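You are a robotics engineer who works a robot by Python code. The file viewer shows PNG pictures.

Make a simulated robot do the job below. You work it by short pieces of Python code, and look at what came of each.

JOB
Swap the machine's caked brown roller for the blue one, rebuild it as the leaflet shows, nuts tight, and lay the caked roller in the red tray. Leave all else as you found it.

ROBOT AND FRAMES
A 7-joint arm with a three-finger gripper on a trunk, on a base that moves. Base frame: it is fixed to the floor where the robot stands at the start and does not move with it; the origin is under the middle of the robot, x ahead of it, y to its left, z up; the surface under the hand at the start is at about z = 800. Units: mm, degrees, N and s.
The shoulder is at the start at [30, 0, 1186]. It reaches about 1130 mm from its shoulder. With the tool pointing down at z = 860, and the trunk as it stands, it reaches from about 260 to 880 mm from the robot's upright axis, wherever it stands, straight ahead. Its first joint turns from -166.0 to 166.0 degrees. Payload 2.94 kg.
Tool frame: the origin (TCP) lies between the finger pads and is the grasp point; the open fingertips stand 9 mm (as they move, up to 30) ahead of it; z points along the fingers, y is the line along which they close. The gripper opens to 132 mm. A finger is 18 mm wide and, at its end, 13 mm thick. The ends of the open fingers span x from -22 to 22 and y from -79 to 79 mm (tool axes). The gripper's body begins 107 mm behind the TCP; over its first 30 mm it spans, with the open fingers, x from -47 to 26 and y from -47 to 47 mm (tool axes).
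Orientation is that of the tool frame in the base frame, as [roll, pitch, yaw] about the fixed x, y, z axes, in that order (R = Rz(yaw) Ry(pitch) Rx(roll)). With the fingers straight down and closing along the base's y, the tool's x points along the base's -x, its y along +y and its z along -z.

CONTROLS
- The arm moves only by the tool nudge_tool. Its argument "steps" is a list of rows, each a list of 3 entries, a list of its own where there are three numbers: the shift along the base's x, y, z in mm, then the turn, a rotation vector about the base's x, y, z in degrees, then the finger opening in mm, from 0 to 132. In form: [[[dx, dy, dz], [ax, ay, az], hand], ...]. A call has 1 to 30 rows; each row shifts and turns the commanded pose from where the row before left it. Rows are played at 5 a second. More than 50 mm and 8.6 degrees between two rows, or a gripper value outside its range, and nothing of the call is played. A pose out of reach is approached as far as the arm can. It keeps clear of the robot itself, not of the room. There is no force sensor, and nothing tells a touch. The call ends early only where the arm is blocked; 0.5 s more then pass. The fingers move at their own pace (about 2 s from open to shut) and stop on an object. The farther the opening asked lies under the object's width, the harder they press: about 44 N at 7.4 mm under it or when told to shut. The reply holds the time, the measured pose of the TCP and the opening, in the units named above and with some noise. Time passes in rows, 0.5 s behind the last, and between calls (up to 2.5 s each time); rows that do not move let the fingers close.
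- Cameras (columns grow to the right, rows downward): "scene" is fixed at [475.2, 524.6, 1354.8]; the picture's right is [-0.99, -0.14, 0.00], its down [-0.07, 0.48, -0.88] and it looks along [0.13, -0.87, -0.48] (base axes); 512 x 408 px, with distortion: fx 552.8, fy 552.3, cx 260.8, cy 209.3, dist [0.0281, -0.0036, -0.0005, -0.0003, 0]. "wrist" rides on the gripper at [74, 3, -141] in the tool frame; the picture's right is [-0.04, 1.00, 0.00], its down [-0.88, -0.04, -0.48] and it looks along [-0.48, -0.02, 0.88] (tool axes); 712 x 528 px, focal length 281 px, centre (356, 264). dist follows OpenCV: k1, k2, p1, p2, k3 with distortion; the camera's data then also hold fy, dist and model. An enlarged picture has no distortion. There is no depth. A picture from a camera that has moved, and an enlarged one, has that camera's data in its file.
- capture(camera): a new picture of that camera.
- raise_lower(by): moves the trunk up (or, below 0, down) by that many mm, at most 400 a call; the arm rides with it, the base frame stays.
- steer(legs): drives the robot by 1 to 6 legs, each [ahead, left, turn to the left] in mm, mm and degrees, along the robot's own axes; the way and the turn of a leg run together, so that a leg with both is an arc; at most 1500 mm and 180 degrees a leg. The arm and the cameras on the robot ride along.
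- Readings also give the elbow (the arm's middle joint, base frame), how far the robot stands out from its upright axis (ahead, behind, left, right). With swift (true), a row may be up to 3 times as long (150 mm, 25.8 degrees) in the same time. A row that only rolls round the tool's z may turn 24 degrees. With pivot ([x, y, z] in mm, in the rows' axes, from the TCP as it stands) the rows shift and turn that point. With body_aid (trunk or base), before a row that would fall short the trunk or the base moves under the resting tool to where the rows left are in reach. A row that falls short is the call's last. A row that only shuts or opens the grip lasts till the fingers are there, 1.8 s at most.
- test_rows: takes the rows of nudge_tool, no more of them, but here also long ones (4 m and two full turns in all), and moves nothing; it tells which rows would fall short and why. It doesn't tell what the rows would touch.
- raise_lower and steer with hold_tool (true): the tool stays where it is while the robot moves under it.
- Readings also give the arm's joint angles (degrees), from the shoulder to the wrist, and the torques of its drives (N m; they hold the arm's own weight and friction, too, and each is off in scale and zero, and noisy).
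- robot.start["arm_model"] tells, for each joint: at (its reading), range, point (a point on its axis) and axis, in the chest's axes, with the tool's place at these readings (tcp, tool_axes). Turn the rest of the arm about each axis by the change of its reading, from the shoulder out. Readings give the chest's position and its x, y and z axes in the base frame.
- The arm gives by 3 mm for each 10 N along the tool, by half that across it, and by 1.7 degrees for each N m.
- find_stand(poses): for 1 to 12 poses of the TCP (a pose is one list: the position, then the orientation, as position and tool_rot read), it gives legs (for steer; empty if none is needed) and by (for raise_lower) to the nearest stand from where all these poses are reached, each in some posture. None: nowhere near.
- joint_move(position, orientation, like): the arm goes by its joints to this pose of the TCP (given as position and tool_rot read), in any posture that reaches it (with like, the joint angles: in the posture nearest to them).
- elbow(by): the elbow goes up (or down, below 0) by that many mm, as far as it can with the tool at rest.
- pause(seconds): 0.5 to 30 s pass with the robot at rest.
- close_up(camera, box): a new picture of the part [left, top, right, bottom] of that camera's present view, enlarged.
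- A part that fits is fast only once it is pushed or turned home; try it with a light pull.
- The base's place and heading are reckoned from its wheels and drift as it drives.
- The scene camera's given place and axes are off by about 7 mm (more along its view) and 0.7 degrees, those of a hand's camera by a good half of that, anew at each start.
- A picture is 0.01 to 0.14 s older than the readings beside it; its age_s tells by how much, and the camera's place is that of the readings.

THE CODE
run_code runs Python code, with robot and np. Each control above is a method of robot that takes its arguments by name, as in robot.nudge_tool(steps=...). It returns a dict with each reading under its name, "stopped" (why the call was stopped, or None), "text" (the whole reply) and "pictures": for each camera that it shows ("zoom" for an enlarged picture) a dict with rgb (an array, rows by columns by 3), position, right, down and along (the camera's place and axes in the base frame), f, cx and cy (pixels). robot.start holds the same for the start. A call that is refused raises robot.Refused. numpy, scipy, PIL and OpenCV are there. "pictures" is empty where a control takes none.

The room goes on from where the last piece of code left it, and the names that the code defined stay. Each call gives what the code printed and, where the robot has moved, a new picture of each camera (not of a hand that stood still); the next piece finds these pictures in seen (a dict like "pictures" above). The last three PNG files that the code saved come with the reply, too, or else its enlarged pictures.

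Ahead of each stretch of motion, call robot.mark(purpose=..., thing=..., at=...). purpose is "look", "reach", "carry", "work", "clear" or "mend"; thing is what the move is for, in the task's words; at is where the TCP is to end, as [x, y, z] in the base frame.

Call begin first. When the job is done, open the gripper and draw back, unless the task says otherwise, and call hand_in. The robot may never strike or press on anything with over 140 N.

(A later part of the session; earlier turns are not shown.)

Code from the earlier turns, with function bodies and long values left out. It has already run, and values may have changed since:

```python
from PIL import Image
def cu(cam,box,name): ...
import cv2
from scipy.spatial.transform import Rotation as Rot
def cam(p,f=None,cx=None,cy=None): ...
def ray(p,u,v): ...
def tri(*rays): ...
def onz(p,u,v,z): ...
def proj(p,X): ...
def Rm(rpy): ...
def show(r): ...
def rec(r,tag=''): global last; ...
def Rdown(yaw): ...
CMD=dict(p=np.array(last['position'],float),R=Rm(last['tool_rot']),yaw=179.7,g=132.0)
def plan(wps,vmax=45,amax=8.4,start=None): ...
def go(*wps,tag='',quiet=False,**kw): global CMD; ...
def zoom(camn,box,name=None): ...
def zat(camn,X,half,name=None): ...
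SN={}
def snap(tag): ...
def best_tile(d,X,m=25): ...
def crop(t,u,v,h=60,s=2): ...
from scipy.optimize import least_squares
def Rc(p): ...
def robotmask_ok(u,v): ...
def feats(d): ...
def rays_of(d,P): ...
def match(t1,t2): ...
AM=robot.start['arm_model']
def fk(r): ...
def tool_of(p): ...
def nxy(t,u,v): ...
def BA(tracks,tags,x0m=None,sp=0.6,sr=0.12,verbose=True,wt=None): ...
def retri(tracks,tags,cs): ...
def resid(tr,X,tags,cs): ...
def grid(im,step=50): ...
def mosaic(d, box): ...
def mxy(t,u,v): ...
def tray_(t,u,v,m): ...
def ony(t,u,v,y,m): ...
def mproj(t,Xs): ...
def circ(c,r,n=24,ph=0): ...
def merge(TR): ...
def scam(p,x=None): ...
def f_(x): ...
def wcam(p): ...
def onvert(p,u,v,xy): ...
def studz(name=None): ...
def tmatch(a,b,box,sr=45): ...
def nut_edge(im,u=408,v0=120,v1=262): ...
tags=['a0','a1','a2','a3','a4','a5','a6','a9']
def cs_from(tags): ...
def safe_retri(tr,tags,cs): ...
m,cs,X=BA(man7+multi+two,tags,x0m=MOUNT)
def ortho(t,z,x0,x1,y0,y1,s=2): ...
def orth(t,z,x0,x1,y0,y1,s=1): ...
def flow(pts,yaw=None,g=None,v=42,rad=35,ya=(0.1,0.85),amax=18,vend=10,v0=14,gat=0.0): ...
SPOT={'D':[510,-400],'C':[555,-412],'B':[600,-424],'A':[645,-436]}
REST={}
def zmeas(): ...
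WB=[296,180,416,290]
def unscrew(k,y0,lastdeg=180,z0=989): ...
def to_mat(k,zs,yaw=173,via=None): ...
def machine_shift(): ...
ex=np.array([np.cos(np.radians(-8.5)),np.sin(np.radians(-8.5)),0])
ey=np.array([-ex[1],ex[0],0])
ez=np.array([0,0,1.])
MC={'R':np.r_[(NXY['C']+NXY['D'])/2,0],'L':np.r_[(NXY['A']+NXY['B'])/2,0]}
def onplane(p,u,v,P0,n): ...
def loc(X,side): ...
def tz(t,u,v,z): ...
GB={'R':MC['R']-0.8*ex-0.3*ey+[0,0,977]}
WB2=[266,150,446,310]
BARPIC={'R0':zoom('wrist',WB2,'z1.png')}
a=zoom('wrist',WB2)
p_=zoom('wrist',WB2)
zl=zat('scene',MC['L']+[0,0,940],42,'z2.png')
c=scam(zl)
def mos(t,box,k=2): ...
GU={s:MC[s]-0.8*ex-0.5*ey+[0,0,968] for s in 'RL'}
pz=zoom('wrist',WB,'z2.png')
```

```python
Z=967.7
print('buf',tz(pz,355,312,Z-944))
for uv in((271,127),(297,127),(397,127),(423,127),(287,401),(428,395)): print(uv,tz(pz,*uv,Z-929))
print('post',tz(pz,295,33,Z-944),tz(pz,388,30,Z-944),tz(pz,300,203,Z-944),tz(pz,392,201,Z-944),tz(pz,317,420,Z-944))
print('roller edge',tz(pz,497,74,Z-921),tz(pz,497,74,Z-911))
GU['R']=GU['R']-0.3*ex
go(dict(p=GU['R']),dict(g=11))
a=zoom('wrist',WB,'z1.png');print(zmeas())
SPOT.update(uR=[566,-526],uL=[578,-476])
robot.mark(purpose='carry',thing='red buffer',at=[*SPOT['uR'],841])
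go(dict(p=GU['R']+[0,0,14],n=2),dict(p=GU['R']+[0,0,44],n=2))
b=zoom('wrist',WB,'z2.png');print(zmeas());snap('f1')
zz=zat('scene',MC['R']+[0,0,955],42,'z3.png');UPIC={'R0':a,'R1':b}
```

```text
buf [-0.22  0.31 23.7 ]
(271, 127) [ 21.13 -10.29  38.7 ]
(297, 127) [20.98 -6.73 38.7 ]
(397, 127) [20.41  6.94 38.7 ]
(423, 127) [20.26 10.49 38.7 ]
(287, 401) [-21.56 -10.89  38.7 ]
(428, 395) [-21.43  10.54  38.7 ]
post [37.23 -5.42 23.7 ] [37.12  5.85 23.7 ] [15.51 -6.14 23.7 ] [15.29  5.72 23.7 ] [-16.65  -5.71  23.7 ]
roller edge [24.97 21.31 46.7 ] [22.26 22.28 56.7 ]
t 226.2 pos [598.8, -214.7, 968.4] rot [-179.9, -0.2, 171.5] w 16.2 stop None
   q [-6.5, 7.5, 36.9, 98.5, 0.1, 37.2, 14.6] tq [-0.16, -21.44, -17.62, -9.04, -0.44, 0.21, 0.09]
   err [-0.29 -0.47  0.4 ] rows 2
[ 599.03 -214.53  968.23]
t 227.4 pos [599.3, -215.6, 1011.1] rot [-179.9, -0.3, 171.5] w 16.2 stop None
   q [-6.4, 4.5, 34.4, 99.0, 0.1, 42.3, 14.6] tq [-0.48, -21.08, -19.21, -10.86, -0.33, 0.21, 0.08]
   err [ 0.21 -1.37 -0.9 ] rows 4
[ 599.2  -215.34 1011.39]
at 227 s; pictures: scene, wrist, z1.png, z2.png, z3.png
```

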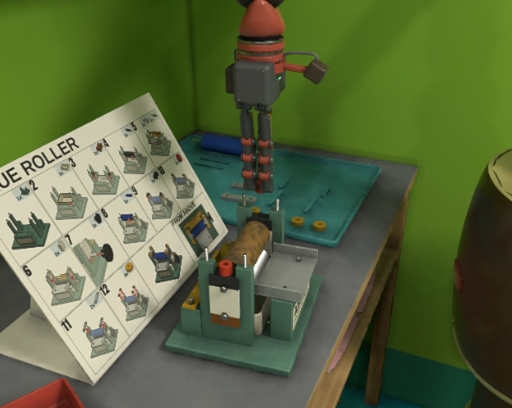

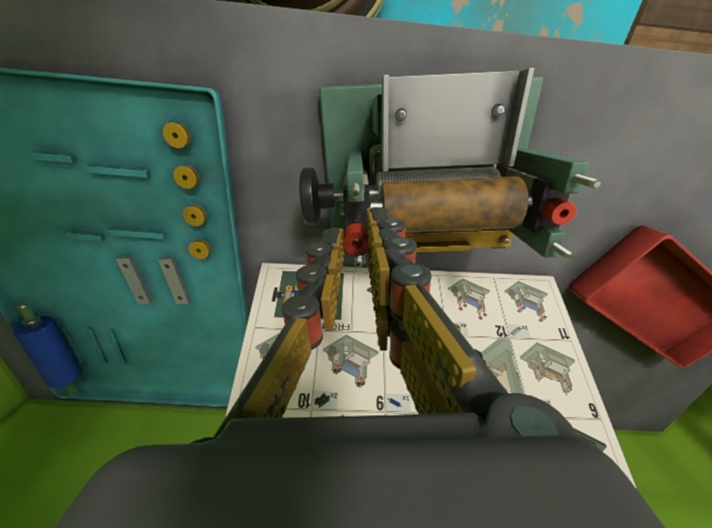

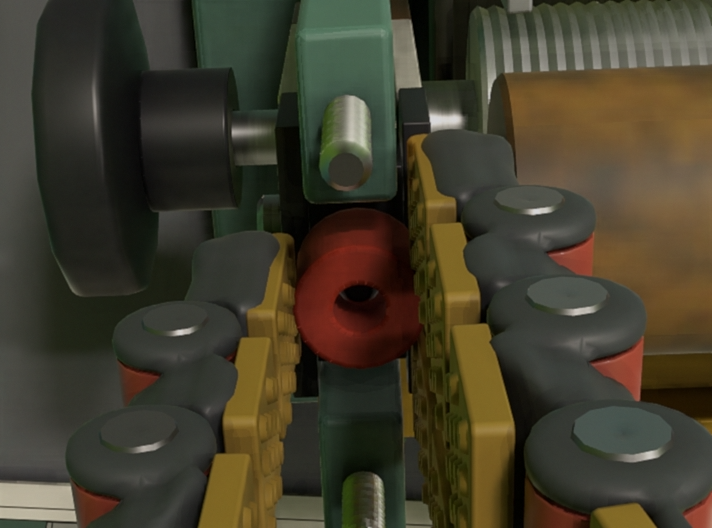

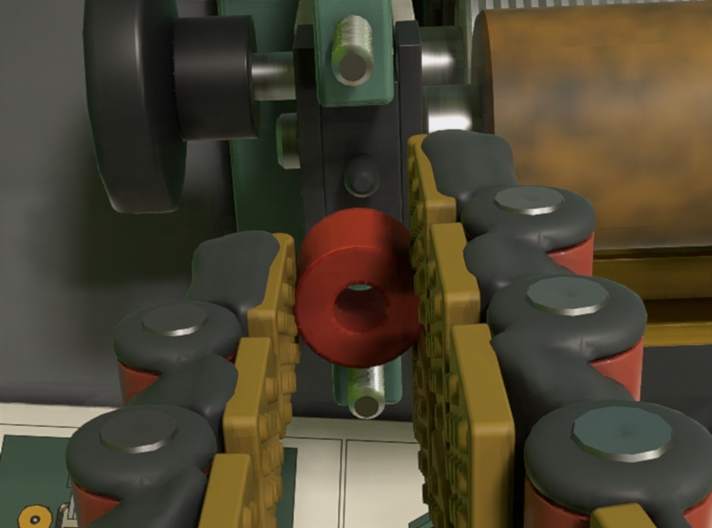

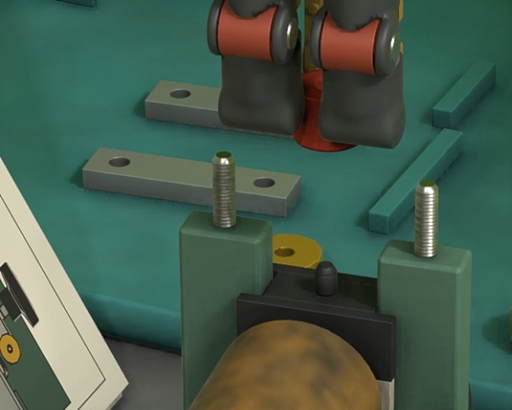

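```python
def release(k,thing,g,box=WB):
    a=zoom('wrist',box)
    robot.mark(purpose='clear',thing=thing,at=[*CMD['p'][:2],890])
    go(dict(g=g))
    p_=zoom('wrist',box);REST[k]=dict(cmd=CMD['p'].copy(),yaw=CMD['yaw'],pic=p_,held=a,meas=zmeas());print(REST[k]['meas'])
    Image.fromarray(np.hstack([a['rgb'],p_['rgb']])).save('z1.png')
go(*flow([[590,-330,1005],[*SPOT['uR'],900],[*SPOT['uR'],841]],rad=45))
release('uR','red buffer',30)
GU['L']=MC['L']-0.6*ex-0.7*ey+[0,0,968]
robot.mark(purpose='reach',thing='red buffer',at=list(GU['L']))
go(*flow([[*SPOT['uR'],905],[595,-320,1015],[*GU['L'][:2],1020],GU['L']]))
pz=zoom('wrist',WB,'z2.png');print(zmeas());snap('f2')
zz=zat('scene',MC['R']+[0,0,925],42,'z3.png')
```

```text
t 231.0 pos [565.7, -525.7, 841.0] rot [-179.9, 0.0, 171.6] w 16.2 stop None
   q [28.6, 21.9, 41.3, 89.8, -0.1, 26.7, -20.4] tq [-0.11, -26.51, -18.53, -8.39, -0.27, 0.17, -0.06]
   err [-0.3  0.3  0. ] rows 12
t 231.9 pos [566.3, -526.0, 842.3] rot [180.0, -0.1, 171.6] w 29.1 stop None
   q [28.6, 22.0, 41.2, 89.7, 0.0, 26.9, -20.4] tq [0.22, -27.04, -18.41, -7.69, -0.21, 0.09, 0.01]
   err [0.3 0.  1.3] rows 1
[ 566.64 -525.97  841.93]
t 236.5 pos [622.8, -54.9, 968.8] rot [-179.9, -0.1, 171.6] w 29.1 stop None
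   q [-22.5, 15.3, 33.7, 89.4, 0.0, 41.4, 30.8] tq [0.37, -26.54, -19.74, -10.22, -0.2, 0.11, 0.09]
   err [-0.05  0.3   0.8 ] rows 17
[623.51 -54.94 968.33]
at 236 s; pictures: scene, wrist, z1.png, z2.png, z3.png
```

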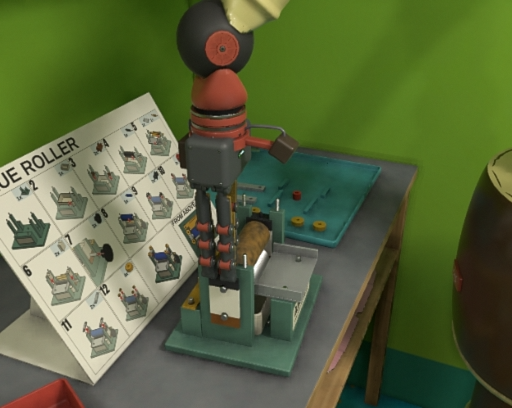

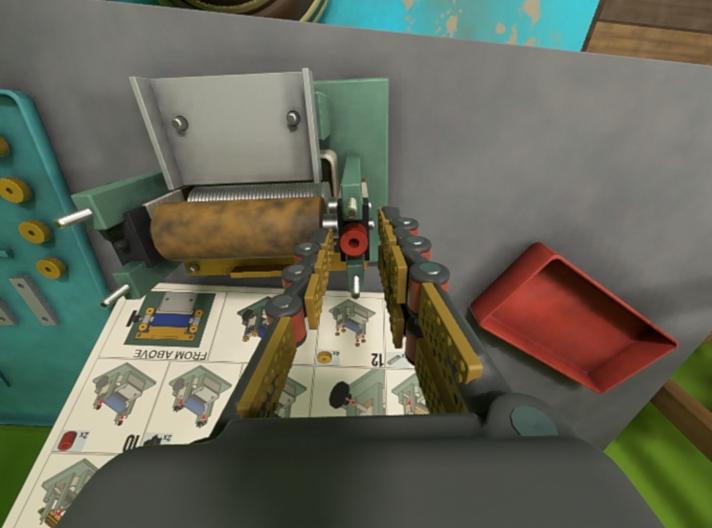

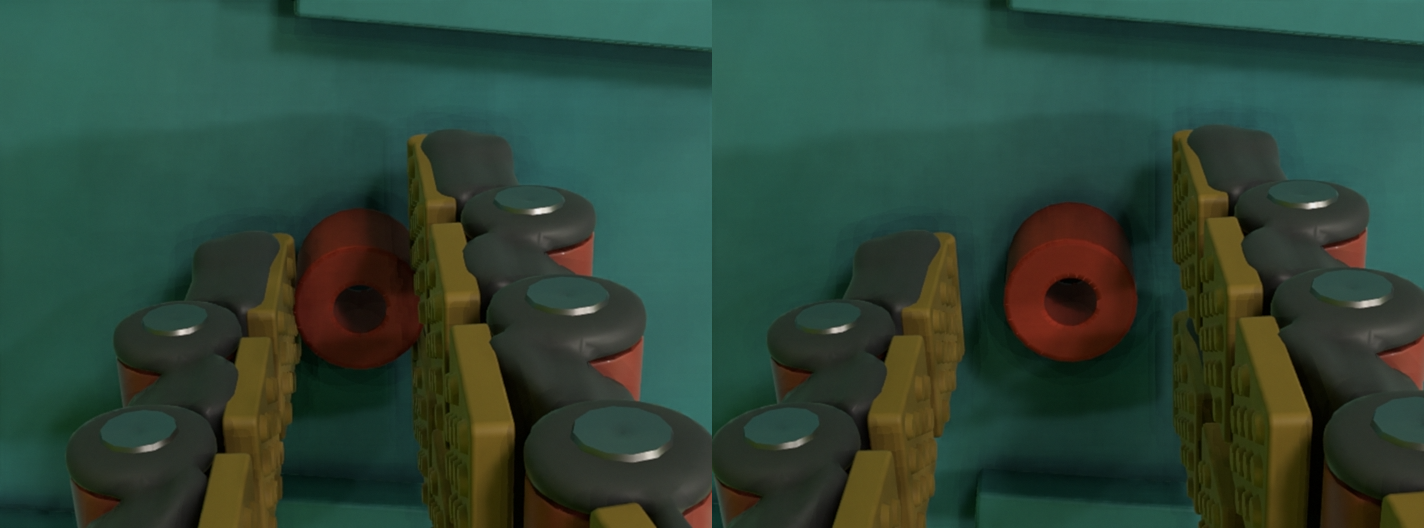

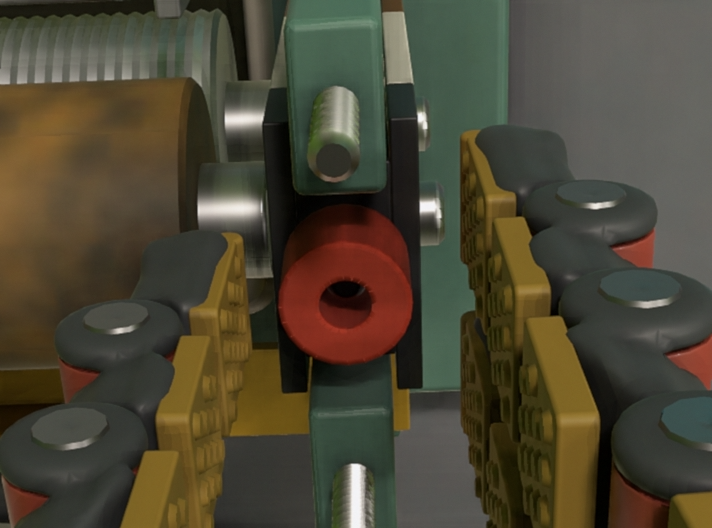

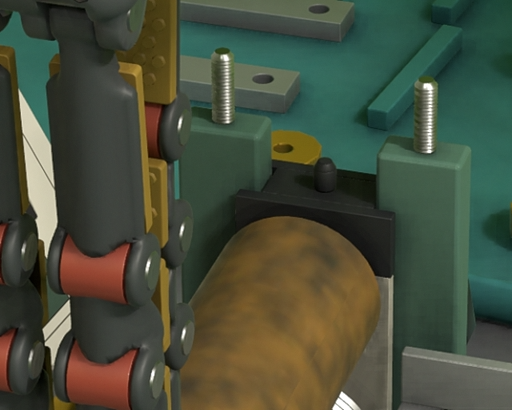

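```python
Z=968.3
print('buf',tz(pz,346,303,Z-944))
for uv in((263,122),(417,121),(281,392),(423,388)): print(uv,tz(pz,*uv,Z-929))
print('studs',tz(pz,333,162,Z-964.4))
print('roller edge',tz(pz,192,79,Z-921),tz(pz,198,205,Z-911))
GU['L']=GU['L']-0.6*ex-1.3*ey
go(dict(p=GU['L']),dict(g=11))
a=zoom('wrist',WB);print(zmeas())
robot.mark(purpose='carry',thing='red buffer',at=[*SPOT['uL'],841])
go(dict(p=GU['L']+[0,0,14],n=2),dict(p=GU['L']+[0,0,44],n=2))
b=zoom('wrist',WB,'z2.png');print(zmeas());snap('f3');UPIC.update(L0=a,L1=b)
assert 14.5<last['gripper_width']<18
go(*flow([[595,-330,1012],[*SPOT['uL'],900],[*SPOT['uL'],840.5]],rad=45))
release('uL','red buffer',30)
zl=zat('scene',MC['L']+[0,-10,925],42,'z3.png');zr=zat('scene',MC['R']+[0,0,925],42)
```

```text
buf [ 0.88 -0.86 24.3 ]
(263, 122) [ 21.69 -11.38  39.3 ]
(417, 121) [20.95  9.71 39.3 ]
(281, 392) [-20.3  -11.75  39.3 ]
(423, 388) [-20.51   9.82  39.3 ]
studs [27.43 -1.04  3.9 ]
roller edge [ 25.88 -21.55  47.3 ] [  3.54 -23.89  57.3 ]
t 237.5 pos [622.2, -55.5, 967.8] rot [-179.8, -0.3, 171.6] w 16.5 stop None
   q [-22.5, 15.2, 33.7, 89.5, -0.1, 41.5, 30.7] tq [-0.39, -25.71, -20.36, -11.01, -0.36, 0.11, 0.09]
   err [ 0.13  0.9  -0.2 ] rows 2
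[622.37 -56.03 968.64]
t 238.8 pos [622.8, -56.2, 1012.1] rot [-179.7, -0.3, 171.6] w 16.5 stop None
   q [-22.5, 12.5, 31.6, 89.8, -0.1, 46.0, 30.8] tq [-0.98, -25.0, -20.5, -11.48, -0.29, 0.14, -0.03]
   err [0.73 0.2  0.1 ] rows 4
[ 623.62  -55.7  1012.2 ]
t 243.0 pos [579.5, -475.9, 840.9] rot [-179.8, -0.3, 171.6] w 16.5 stop None
   q [23.1, 21.0, 41.7, 91.2, -0.4, 26.0, -14.5] tq [0.11, -26.35, -18.46, -7.36, -0.19, 0.13, -0.06]
   err [1.5 0.1 0.4] rows 15
t 243.8 pos [578.2, -475.8, 840.4] rot [-179.8, -0.4, 171.6] w 30.4 stop None
   q [23.0, 21.0, 41.8, 91.2, -0.4, 26.0, -14.5] tq [-0.6, -26.21, -17.95, -7.85, -0.32, 0.13, -0.03]
   err [ 0.2  0.2 -0.1] rows 1
[ 578.46 -474.92  840.81]
at 244 s; pictures: scene, wrist, z2.png, z1.png, z3.png
```

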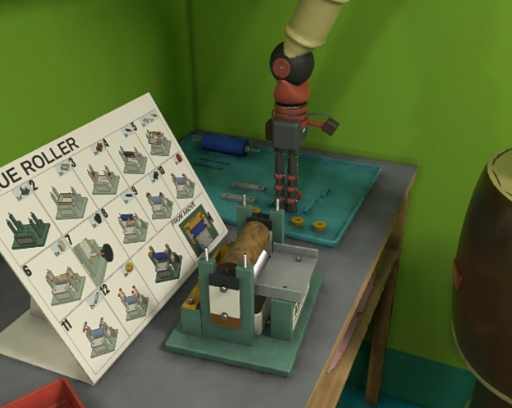

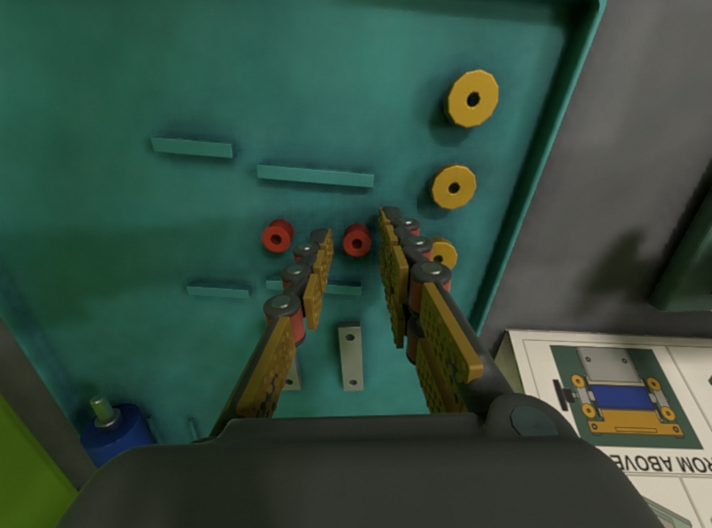

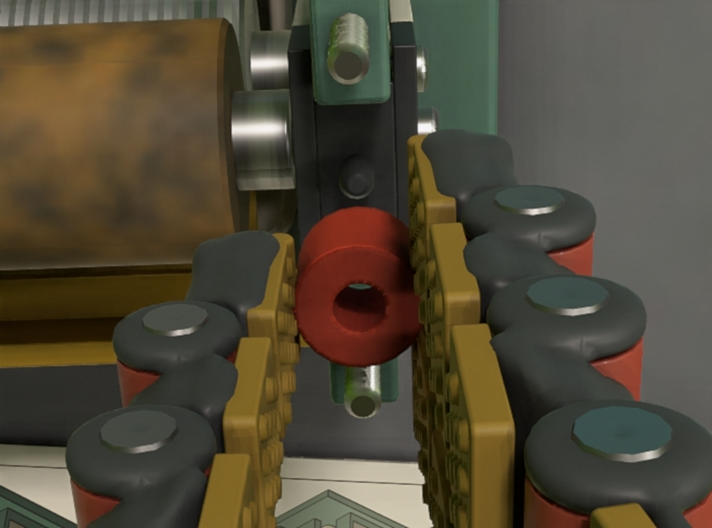

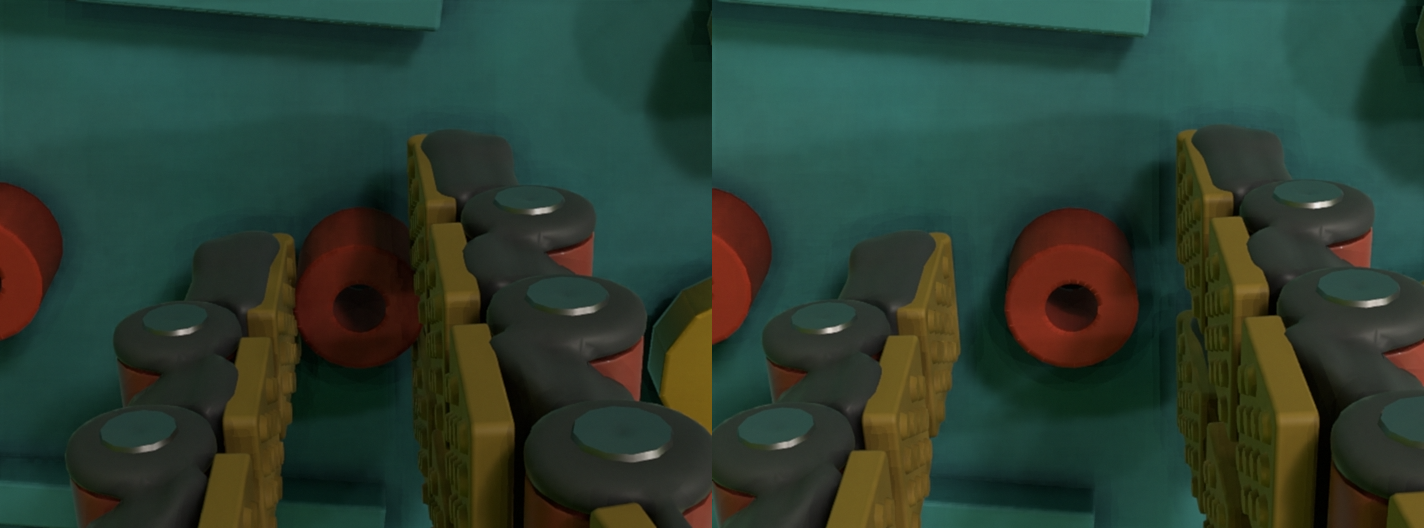

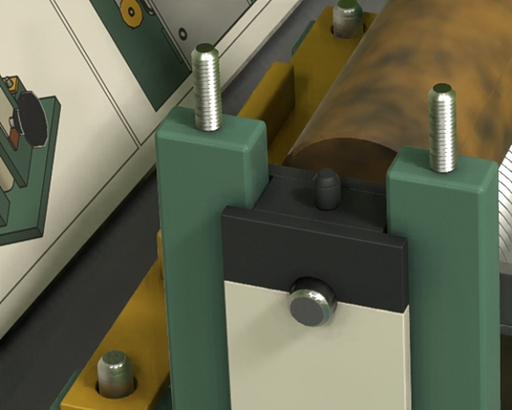

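```python
def big(im,box,k):
    x0,y0,x1,y1=box;c=cv2.resize(im[y0:y1,x0:x1],None,fx=k,fy=k,interpolation=cv2.INTER_CUBIC)
    c=(255*(c/255.)**0.6).astype(np.uint8)
    for x in range(int(np.ceil(x0/20)*20),x1,20): cv2.line(c,(int((x-x0+.5)*k),0),(int((x-x0+.5)*k),8),(255,0,255));cv2.putText(c,str(x),(int((x-x0)*k)-8,20),0,0.35,(255,0,255))
    for y in range(int(np.ceil(y0/20)*20),y1,20): cv2.line(c,(0,int((y-y0+.5)*k)),(8,int((y-y0+.5)*k)),(255,0,255));cv2.putText(c,str(y),(10,int((y-y0)*k)+5),0,0.35,(255,0,255))
    return c
Image.fromarray(big(UPIC['L1']['rgb'],(190,0,460,280),3)).save('z1.png')
Image.fromarray(big(UPIC['R1']['rgb'],(260,0,530,280),3)).save('z2.png')
Image.fromarray(np.hstack([big(zl['rgb'],(200,110,430,340),3),big(zr['rgb'],(190,130,420,360),3)])).save('z3.png')
```

```text
at 244 s; pictures: z1.png, z2.png, z3.png
```

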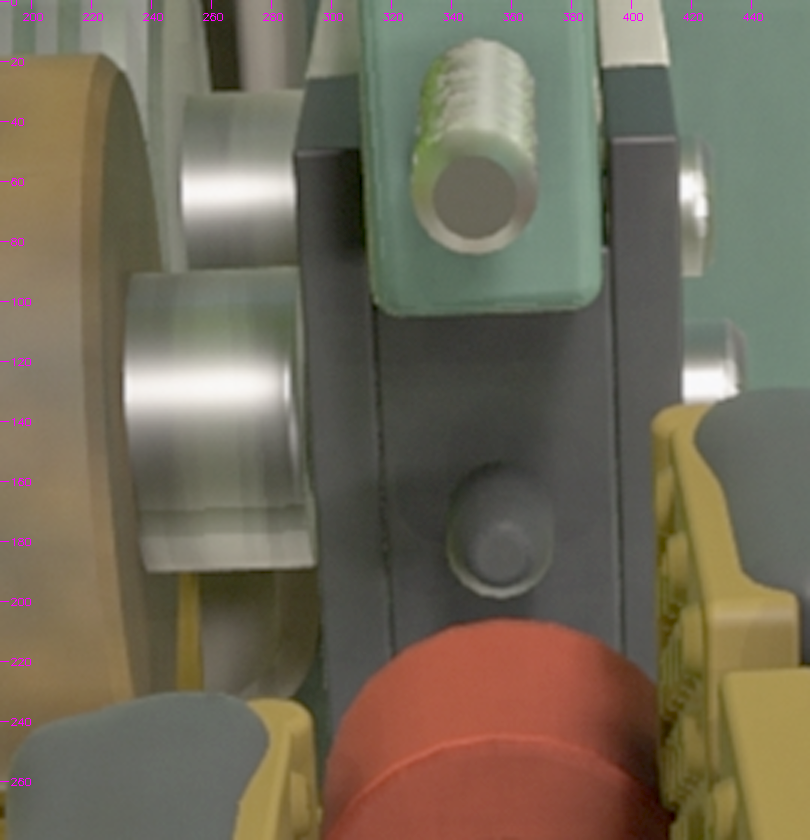

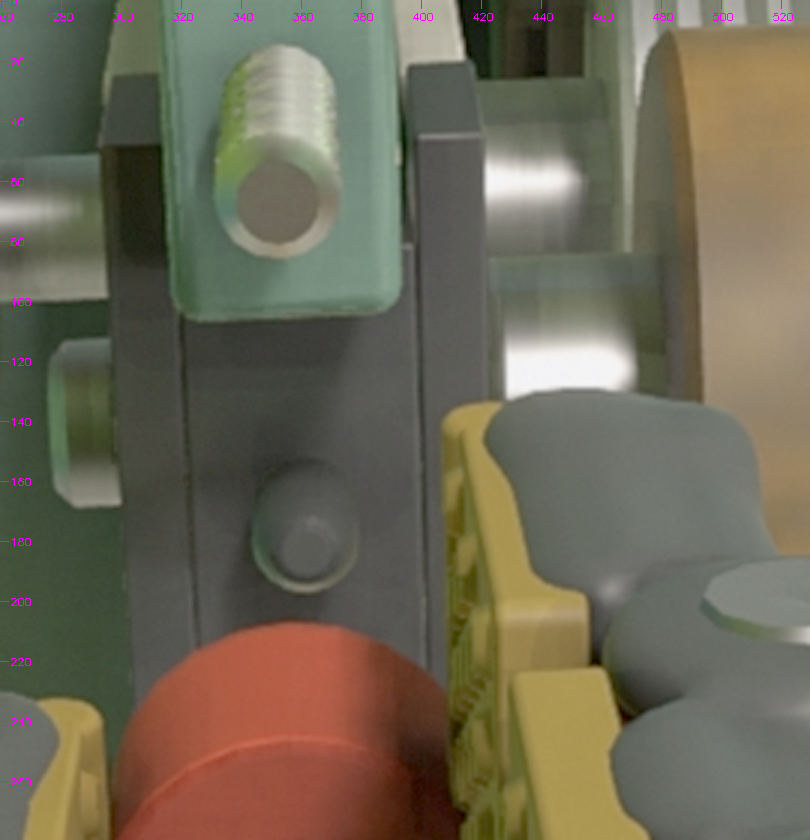

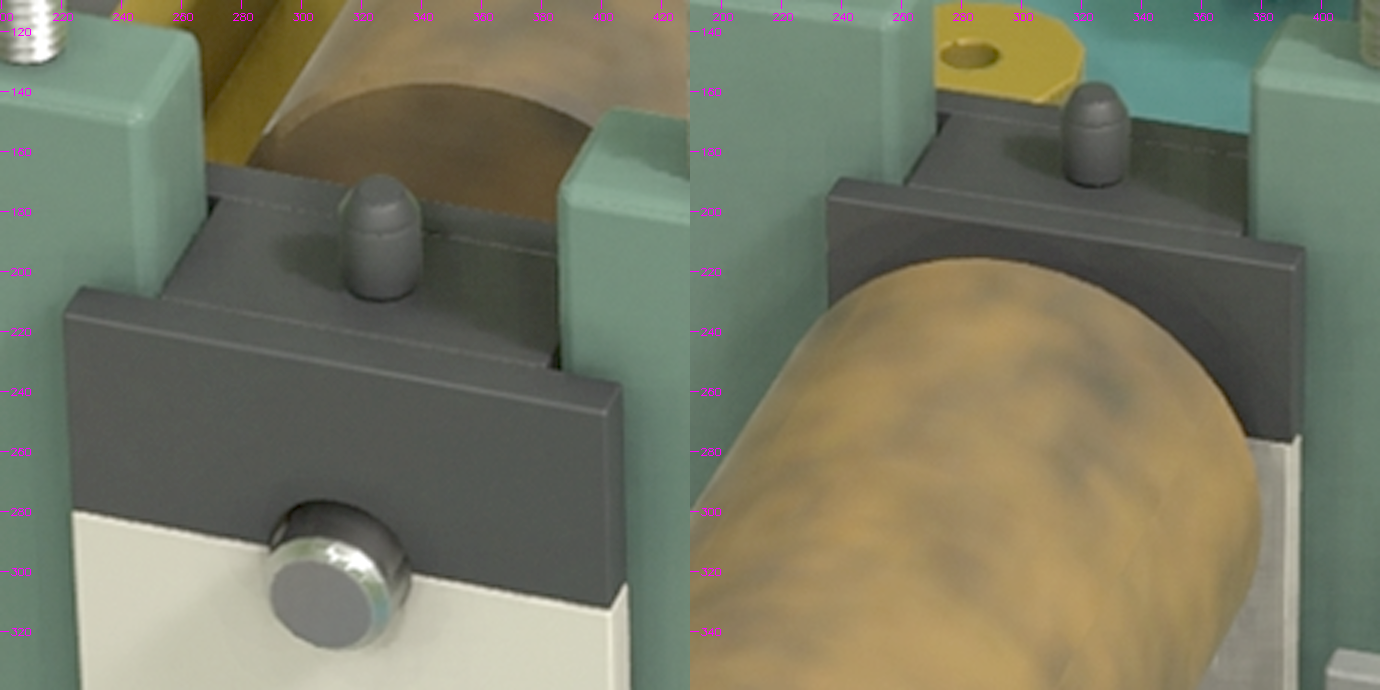

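```python
p=UPIC['L1'];Z=1012.2
for nm,uv,z in(('flange in',(291.5,130),929),('flange out',(417,130),929),('collar end',(288,130),919),('collar start',(231,130),919),('face edge',(222.5,150),931),('cyl edge',(217,150),932),('collar near',(240,90),914),('collar far',(240,190),908)): print('L',nm,tz(p,*uv,Z-z))
p=UPIC['R1'];Z=1011.4
for nm,uv,z in(('flange in',(422.5,110),929),('flange out',(296,110),929),('collar end',(425,110),918),('collar start',(482,110),918),('face edge',(488.5,110),930),('cyl edge',(493.5,110),931)): print('R',nm,tz(p,*uv,Z-z))
c=scam(zl)
print([loc(onplane(c,*uv,MC['L']-ey*23,ey),'L') for uv in((283,163),(305,145),(340,137),(370,141),(394,151))])
print([loc(onplane(c,*uv,MC['L']+ey*10.0,ey),'L') for uv in((221,214),(401,246),(223,280),(403,311))],loc(onplane(c,326,168,MC['L']-ey*0.5,ey),'L'),loc(onplane(c,326,201,MC['L']-ey*0.5,ey),'L'))
c=scam(zr)
Q=np.array([loc(onplane(c,*uv,MC['R']+ey*23,ey),'R') for uv in((236,233),(260,219),(288,215),(320,223),(350,243),(370,268),(379,297))]);print(Q)
f=least_squares(lambda x:np.hypot(Q[:,0]-x[0],Q[:,2]-x[1])-x[2],[0,911,22]);print(f.x,f.fun)
print([loc(onplane(c,*uv,MC['R']+ey*10.5,ey),'R') for uv in((235,195),(391,218),(390,277))])
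Image.fromarray(big(SN['a3']['sg']['rgb'],(170,150,410,380),3)).save('z1.png')
```

```text
L flange in [  6.91 -10.16  83.2 ]
L flange out [ 6.02 11.26 83.2 ]
L collar end [  3.86 -11.38  93.2 ]
L collar start [  4.28 -21.54  93.2 ]
L face edge [  4.52 -22.02  81.2 ]
L cyl edge [  4.88 -22.84  80.2 ]
L collar near [ 10.04 -19.82  98.2 ]
L collar far [-10.88 -21.99 104.2 ]
R flange in [ 9.69 12.23 82.4 ]
R flange out [10.58 -9.13 82.4 ]
R collar end [ 6.42 13.11 93.4 ]
R collar start [ 6.   23.21 93.4 ]
R face edge [ 9.53 23.28 81.4 ]
R cyl edge [ 9.79 24.03 80.4 ]
[array([ 19.61, -23.  , 920.55]), array([ 14.03, -23.  , 926.64]), array([  5.46, -23.  , 930.53]), array([ -1.74, -23.  , 930.88]), array([ -7.43, -23.  , 929.29])]
[array([ 21.3 ,  10.  , 928.59]), array([-20.46,  10.  , 928.84]), array([ 21.71,  10.  , 910.59]), array([-20.55,  10.  , 911.39])] [  0.33  -0.5  938.08] [  0.63  -0.5  929.2 ]
[[ 16.6   23.   925.06]
 [ 10.08  23.   930.32]
 [  2.57  23.   932.76]
 [ -5.93  23.   931.85]
 [-13.89  23.   927.33]
 [-19.22  23.   920.86]
 [-21.66  23.   912.66]]
[  0.15 910.92  21.79] [-0.09  0.01  0.19  0.01 -0.19 -0.02  0.09]
[array([ 20.95,  10.5 , 928.72]), array([-21.12,  10.5 , 928.94]), array([-21.02,  10.5 , 911.28])]
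at 244 s; pictures: z1.png
```

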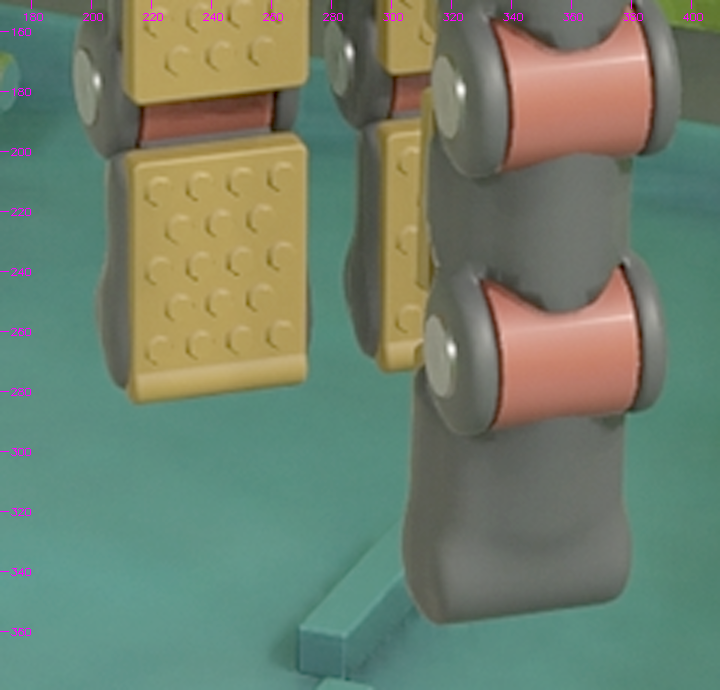

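```python
def Rof(yaw,tilt): return Rot.from_rotvec(np.array(tilt,float),degrees=True).as_matrix()@Rdown(yaw)
CMD['tilt']=np.zeros(3)
def plan(wps,vmax=45,amax=8.4,start=None):
    c=dict(start or CMD);c.setdefault('tilt',np.zeros(3));rows=[]
    for w in wps:
        p=np.array(w.get('p',c['p']),float);yaw=w.get('yaw',c['yaw']);g=w.get('g',c['g']);tl=np.array(w.get('tilt',c['tilt']),float)
        dp=p-c['p'];dy=yaw-c['yaw'];dt=tl-c['tilt']
        n=int(max(np.ceil(np.linalg.norm(dp)/w.get('v',vmax)-1e-9),np.ceil(np.hypot(dy,np.linalg.norm(dt))/w.get('a',amax)-1e-9),w.get('n',1)))
        Rp=c['R']
        for i in range(1,n+1):
            Rn=Rof(c['yaw']+dy*i/n,c['tilt']+dt*i/n);rv=Rot.from_matrix(Rn@Rp.T).as_rotvec(degrees=True);Rp=Rn
            rows.append([[float(x) for x in dp/n],[float(round(x,6)) for x in rv],float(g)])
        c=dict(p=p,R=Rp,yaw=yaw,g=g,tilt=tl)
    return rows,c
def flow(pts,yaw=None,g=None,tilt=None,v=42,rad=35,ya=(0.06,0.9),amax=7.9,vend=5,v0=14,gat=0.0,start=None):
    C=start or CMD
    P=[np.array(C['p'],float)]+[np.array(p,float) for p in pts];Q=[P[0]]
    for i in range(1,len(P)-1):
        a,b,c=P[i-1],P[i],P[i+1];l1,l2=np.linalg.norm(b-a),np.linalg.norm(c-b)
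        r1,r2=min(rad,l1/2),min(rad,l2/2);s,e=b+(a-b)*r1/l1,b+(c-b)*r2/l2
        Q+=[(1-t)**2*s+2*t*(1-t)*b+t*t*e for t in np.linspace(0,1,9)]
    Q.append(P[-1]);Q=np.array(Q);L=np.r_[0,np.cumsum(np.linalg.norm(np.diff(Q,axis=0),axis=1))];T=L[-1]
    ss=np.linspace(0,T,400);vv=np.minimum(v,np.minimum(np.sqrt(v0**2+2*12*ss),np.sqrt(vend**2+2*9*(T-ss))))
    tt=np.r_[0,np.cumsum(np.diff(ss)/vv[1:])]
    y0=C['yaw'];dy=0 if yaw is None else yaw-y0;t0=np.array(C.get('tilt',np.zeros(3)));dt=0*t0 if tilt is None else np.array(tilt)-t0
    n=int(max(np.ceil(tt[-1]),np.ceil(np.hypot(dy,np.linalg.norm(dt))/amax/(ya[1]-ya[0])),1));out=[]
    for i in range(1,n+1):
        s=np.interp(tt[-1]*i/n,tt,ss);f=np.clip((i/n-ya[0])/(ya[1]-ya[0]),0,1)
        w=dict(p=[np.interp(s,L,Q[:,k]) for k in range(3)],yaw=y0+dy*f,tilt=t0+dt*f,a=8.5,v=49.9)
        if g is not None and i/n>gat: w['g']=g
        out.append(w)
    return out
# best estimates of the post planes, from the buffer grips
MC['R']=np.array([599.6,-214.2,0]);MC['L']=np.array([623.0,-55.8,0])
GAM=30;tv=np.sin(np.radians(GAM))*ex-np.cos(np.radians(GAM))*ez;nv=np.cos(np.radians(GAM))*ex+np.sin(np.radians(GAM))*ez
def corner(side,n=22.4,s=2): return MC[side]+[0,0,911]+(n+9)*nv+(s-31)*tv
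TL=-GAM*ey
print(corner('L'),corner('R'))
rows,c=plan([dict(p=corner('L'),tilt=TL,v=2000,a=400)]);print(robot.test_rows(steps=rows)['text'])
rows,c=plan([dict(p=corner('R'),tilt=TL,yaw=261.5,v=2000,a=400),dict(yaw=351.5,a=400),dict(p=[610,-655,850],yaw=300,v=2000,a=400)]);print(robot.test_rows(steps=rows)['text'])
def ik(p,R,q0):
    C=np.array(last['chest axes']).T;cp=np.array(last['chest position'])
    def f(q):
        T=np.eye(4)
        for qq,qa,pt,ax in zip(q,AM['at'],AM['point'],AM['axis']):
            Rr=Rot.from_rotvec(np.array(ax)/np.linalg.norm(ax)*np.radians(qq-qa)).as_matrix();M=np.eye(4);M[:3,:3]=Rr;M[:3,3]=np.array(pt)-Rr@np.array(pt);T=T@M
        P=cp+C@(T[:3,:3]@np.array(AM['tcp'])+T[:3,3]);Rt=C@T[:3,:3]@np.array(AM['tool_axes']).T
        return np.r_[P-p,Rot.from_matrix(Rt@R.T).as_rotvec(degrees=True)*3,0.02*(q-q0)]
    return least_squares(f,np.array(q0,float)).x
print(ik(corner('L'),Rof(171.5,TL),[-22,15,34,89,0,20,30]))
print(ik(corner('R'),Rof(351.5,TL),[-6,7,37,98,0,20,-165]))
print(ik(corner('R'),Rof(351.5,-TL),[-6,7,37,98,0,60,-165]))
```

```text
[635.55 -57.68 951.81] [ 612.15 -216.08  951.81]
every row is in reach
every row is in reach
[-30.32 -13.66  76.77  76.59 -50.1   24.06  82.2 ]
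[ -11.35  -32.8    88.08   84.39  -40.01   15.19 -123.81]
[  -3.31   30.82   29.96   75.8     6.03   72.93 -171.65]
at 244 s; pictures: scene, wrist
```

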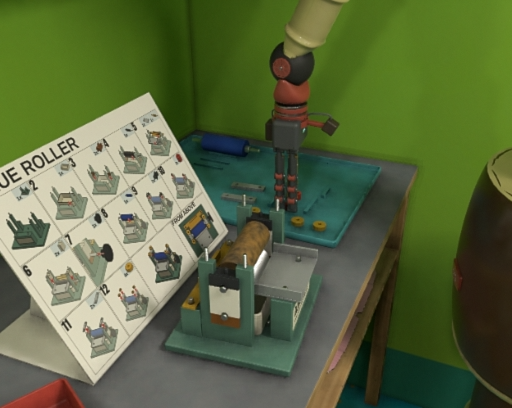

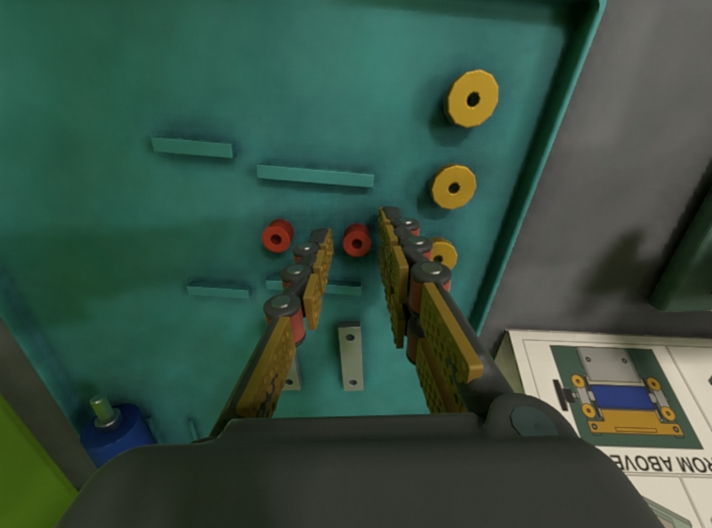

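```python
GAM=28;tv=-np.sin(np.radians(GAM))*ex-np.cos(np.radians(GAM))*ez;nv=-np.cos(np.radians(GAM))*ex+np.sin(np.radians(GAM))*ez
TL=GAM*ey
print(Rof(171.5,TL)[:,2],tv,corner('L'),corner('R'))
print(ik(corner('L'),Rof(171.5,TL),[-22,30,34,75,0,70,30]))
print(ik(corner('R'),Rof(351.5,TL),[-6,30,30,75,0,60,-165]))
print(ik(corner('R')+[0,0,70],Rof(351.5,TL),[-6,30,30,75,0,60,-165]))
print(ik(corner('R')-40*tv,Rof(351.5,TL),[-6,30,30,75,0,60,-165]))
rows,c=plan([dict(p=corner('R')+[0,0,60],tilt=TL,yaw=261.5,v=2000,a=400),dict(yaw=351.5,a=400),dict(p=corner('R')),dict(p=corner('R')+[0,0,70])]);print(robot.test_rows(steps=rows)['text'])
d=snap('g0')
def ortho2(t,z,x0,x1,y0,y1,s=2):
    global tags,cs
    sv=(tags,cs);tags=[t];cs=cs_from([t]);im=ortho(t,z,x0,x1,y0,y1,s);tags,cs=sv;return im
Image.fromarray(ortho2('f3',802,380,900,-860,-330,2)).save('z1.png')
Image.fromarray(ortho2('e1',802,380,900,-860,-330,2)).save('z2.png')
```

```text
[-0.46  0.07 -0.88] [-0.46  0.07 -0.88] [609.05 -53.71 951.35] [ 585.65 -212.11  951.35]
[-17.64  31.65  31.66  70.53  12.43  72.05  19.4 ]
[  -3.97   26.22   31.54   81.76    6.16   67.98 -171.41]
[  -3.97   21.39   28.78   82.95    5.93   74.35 -170.7 ]
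[  -3.61   26.09   29.12   79.56    5.8    72.73 -171.15]
every row is in reach
at 244 s; pictures: scene, wrist, z1.png, z2.png
```

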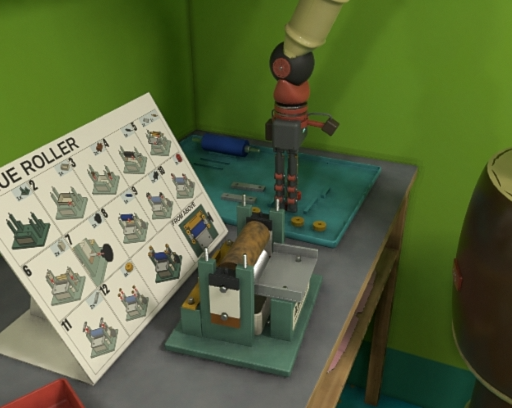

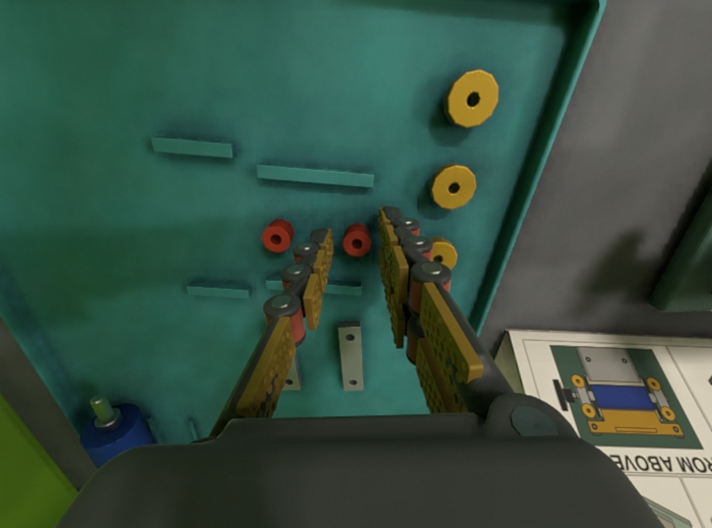

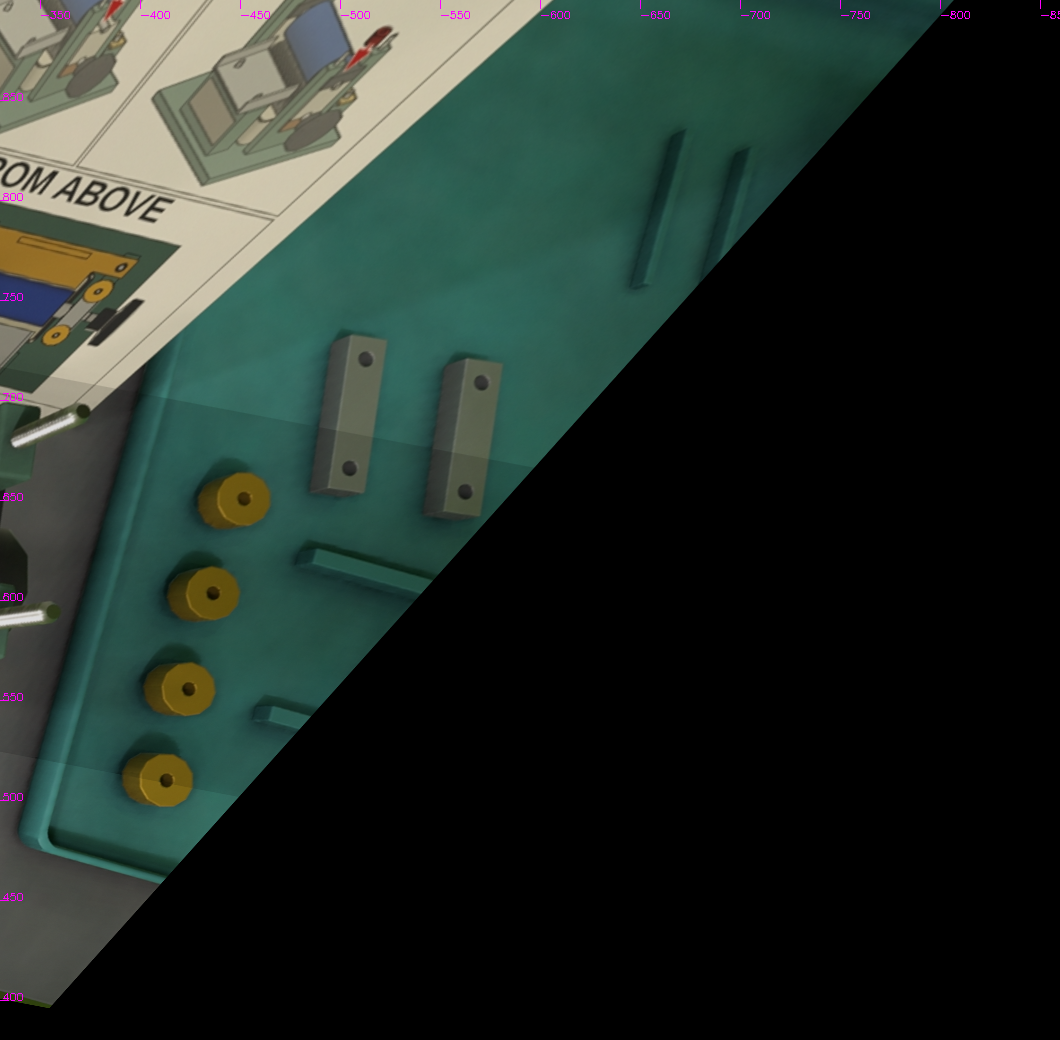

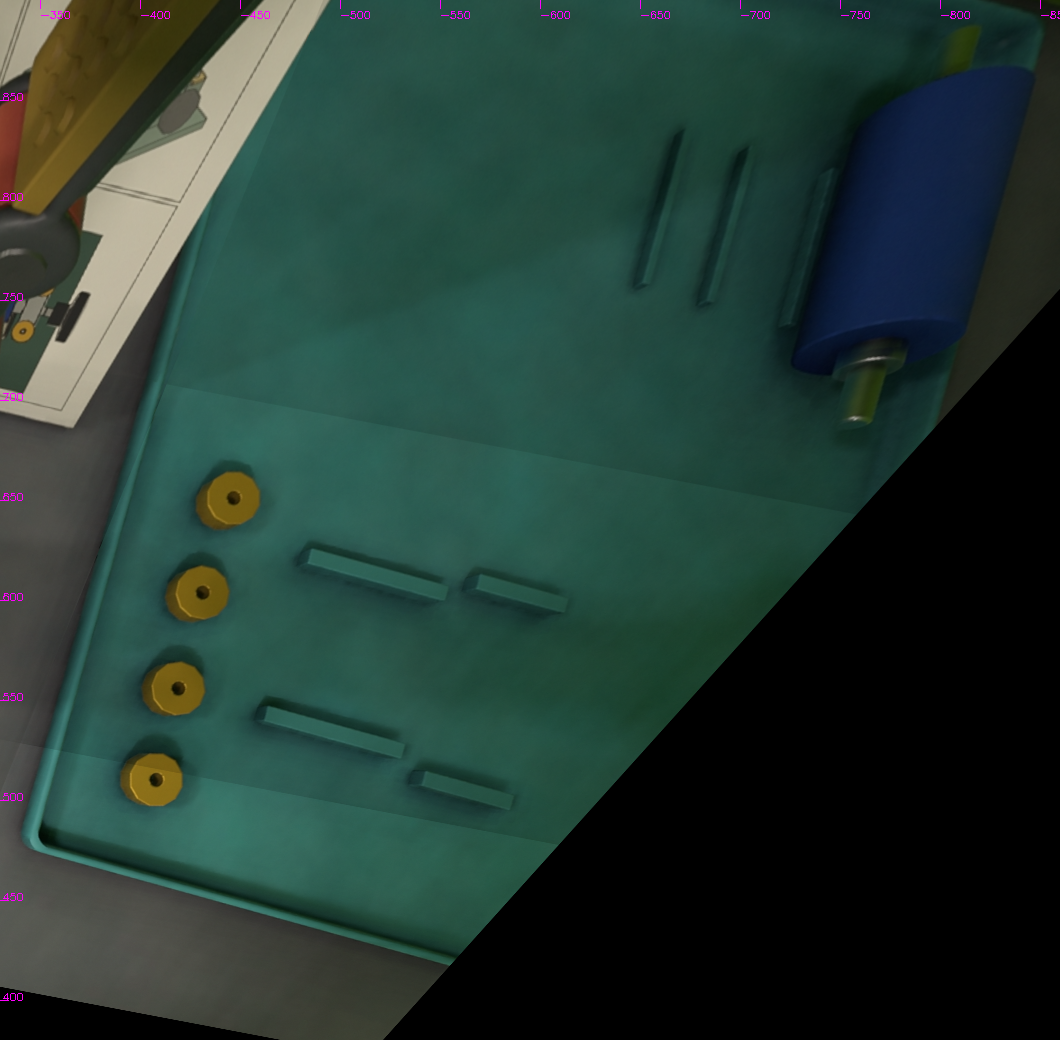

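```python
pre=corner('L',n=24.5,s=1)
robot.mark(purpose='reach',thing='black block',at=list(corner('L')))
go(*flow([[*SPOT['uL'],905],[620,-320,1025],pre-85*tv,pre],tilt=TL,g=30,ya=(0.15,0.65)))
WB3=[286,170,426,310]
pz=zoom('wrist',WB3,'z2.png');print(zmeas(),pre);snap('h0')
zz=zat('scene',MC['L']+[-10,0,930],42,'z3.png')
```

```text
t 248.2 pos [608.8, -51.6, 953.9] rot [180.0, -28.1, 171.6] w 30.4 stop None
   q [-17.7, 32.7, 26.7, 75.4, 12.6, 71.0, 18.9] tq [-0.15, -32.16, -20.38, -9.55, 0.0, 1.17, -0.01]
   err [1.12 1.91 0.68] rows 17
[608.56 -51.87 953.84] [607.68 -53.51 953.22]
at 248 s; pictures: scene, wrist, z2.png, z3.png
```

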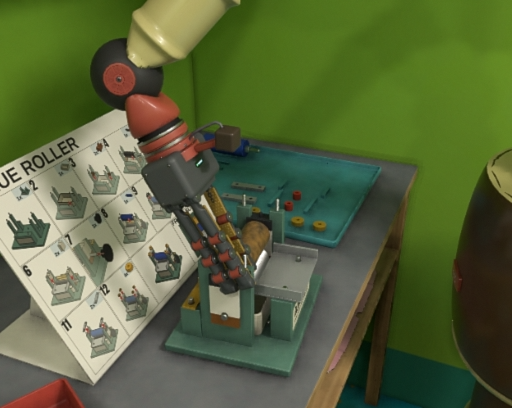

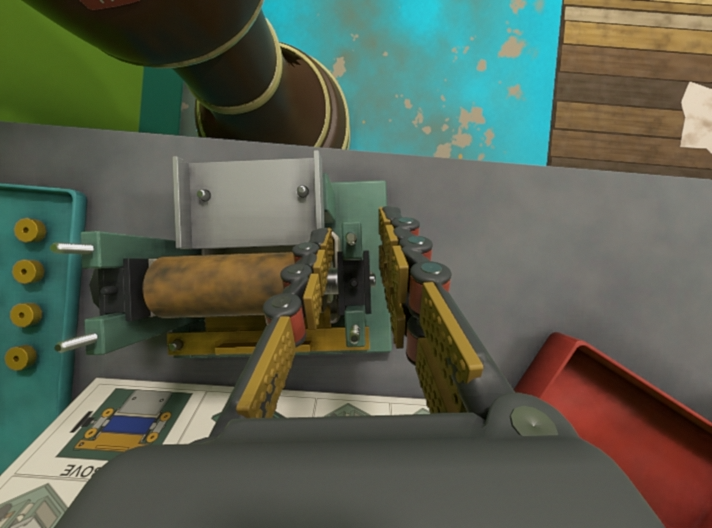

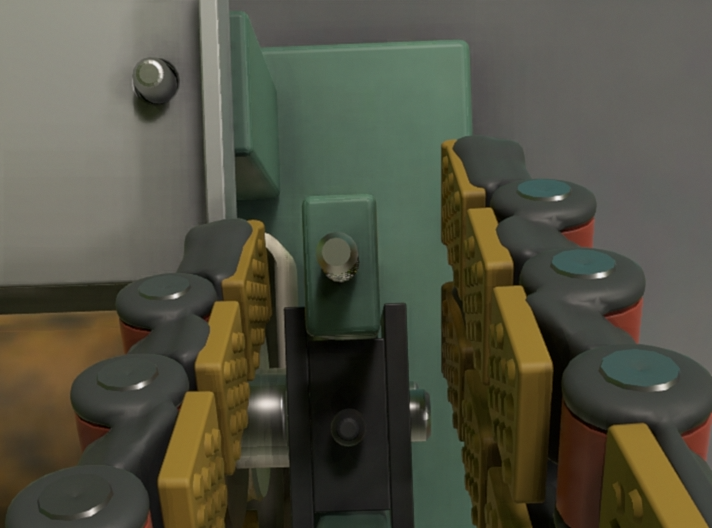

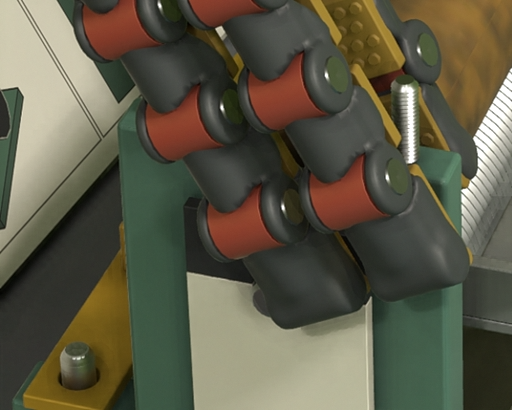

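```python
def intool(p,X):
    pt,Rt=tool_of(p);return Rt.T@(np.array(X)-pt)
w=wcam(pz);print(tool_of(pz)[0])
for nm,uv,z in(('in corner',(285,307),928.8),('out corner',(406,303),928.8),('pin',(348,430),938),('stud',(336,251),964.4),('post nl',(303,196),944),('post nr',(376,195),944),('roller edge',(60,313),911)):
    X=onz(w,*uv,z);print(nm,loc(X,'L'),intool(pz,X))
c=scam(zz)
print('dbl tips (outer back edge)',[loc(onplane(c,*uv,MC['L']+ey*24,ey),'L') for uv in((281,329),(363,306),(387,301),(464,281))])
T=np.array([[21*-1,0,18]]);print('want corner in tool', Rof(171.5,TL).T@(MC['L']-21*ex+[0,0,928.8]-corner('L')))
```

```text
[608.32 -52.15 953.78]
in corner [-22.49 -10.78 928.8 ] [ -5.2  -12.2   25.55]
out corner [-22.45  10.4  928.8 ] [-5.29  8.99 25.5 ]
pin [ -1.32  -0.24 938.  ] [-19.56  -1.72   7.43]
stud [-28.78  -0.33 964.4 ] [17.11 -1.73 -2.89]
post nl [-39.61  -6.   944.  ] [17.05 -7.37 20.21]
post nr [-39.34   5.71 944.  ] [16.79  4.34 20.07]
roller edge [-23.53 -55.7  911.  ] [-12.57 -57.11  41.8 ]
dbl tips (outer back edge) [array([ -5.14,  24.  , 910.18]), array([-24.17,  24.  , 920.61]), array([-29.63,  24.  , 923.15]), array([-46.9,  24. , 932.2])]
want corner in tool [-4.5   0.   23.14]
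at 248 s; pictures: none, as the robot has not moved
```

```python
print(tz(pz,264,222,30),tz(pz,270,318,30),tz(pz,442,143,30),tz(pz,442,286,30))
robot.mark(purpose='reach',thing='black block',at=list(corner('L')))
go(dict(p=CMD['p']-0.9*nv+2.4*tv-1.4*ey),dict(g=12))
pz=zoom('wrist',WB3,'z2.png');print(zmeas())
zz=zat('scene',MC['L']+[-10,0,930],42,'z3.png')
w=wcam(pz)
KPIC={'L0':pz}
```

```text
[  9.05 -15.04  30.  ] [ -9.46 -15.48  30.  ] [21.78 15.66 30.  ] [-4.39 15.61 30.  ]
t 250.4 pos [608.0, -53.8, 951.8] rot [-179.9, -28.3, 171.6] w 21.3 stop None
   q [-17.5, 32.9, 26.8, 75.4, 12.6, 71.0, 18.8] tq [-0.11, -31.74, -20.33, -10.26, -0.14, 0.96, 0.01]
   err [0.86 1.05 1.13] rows 2
[607.56 -53.56 951.5 ]
at 250 s; pictures: scene, wrist, z2.png, z3.png
```

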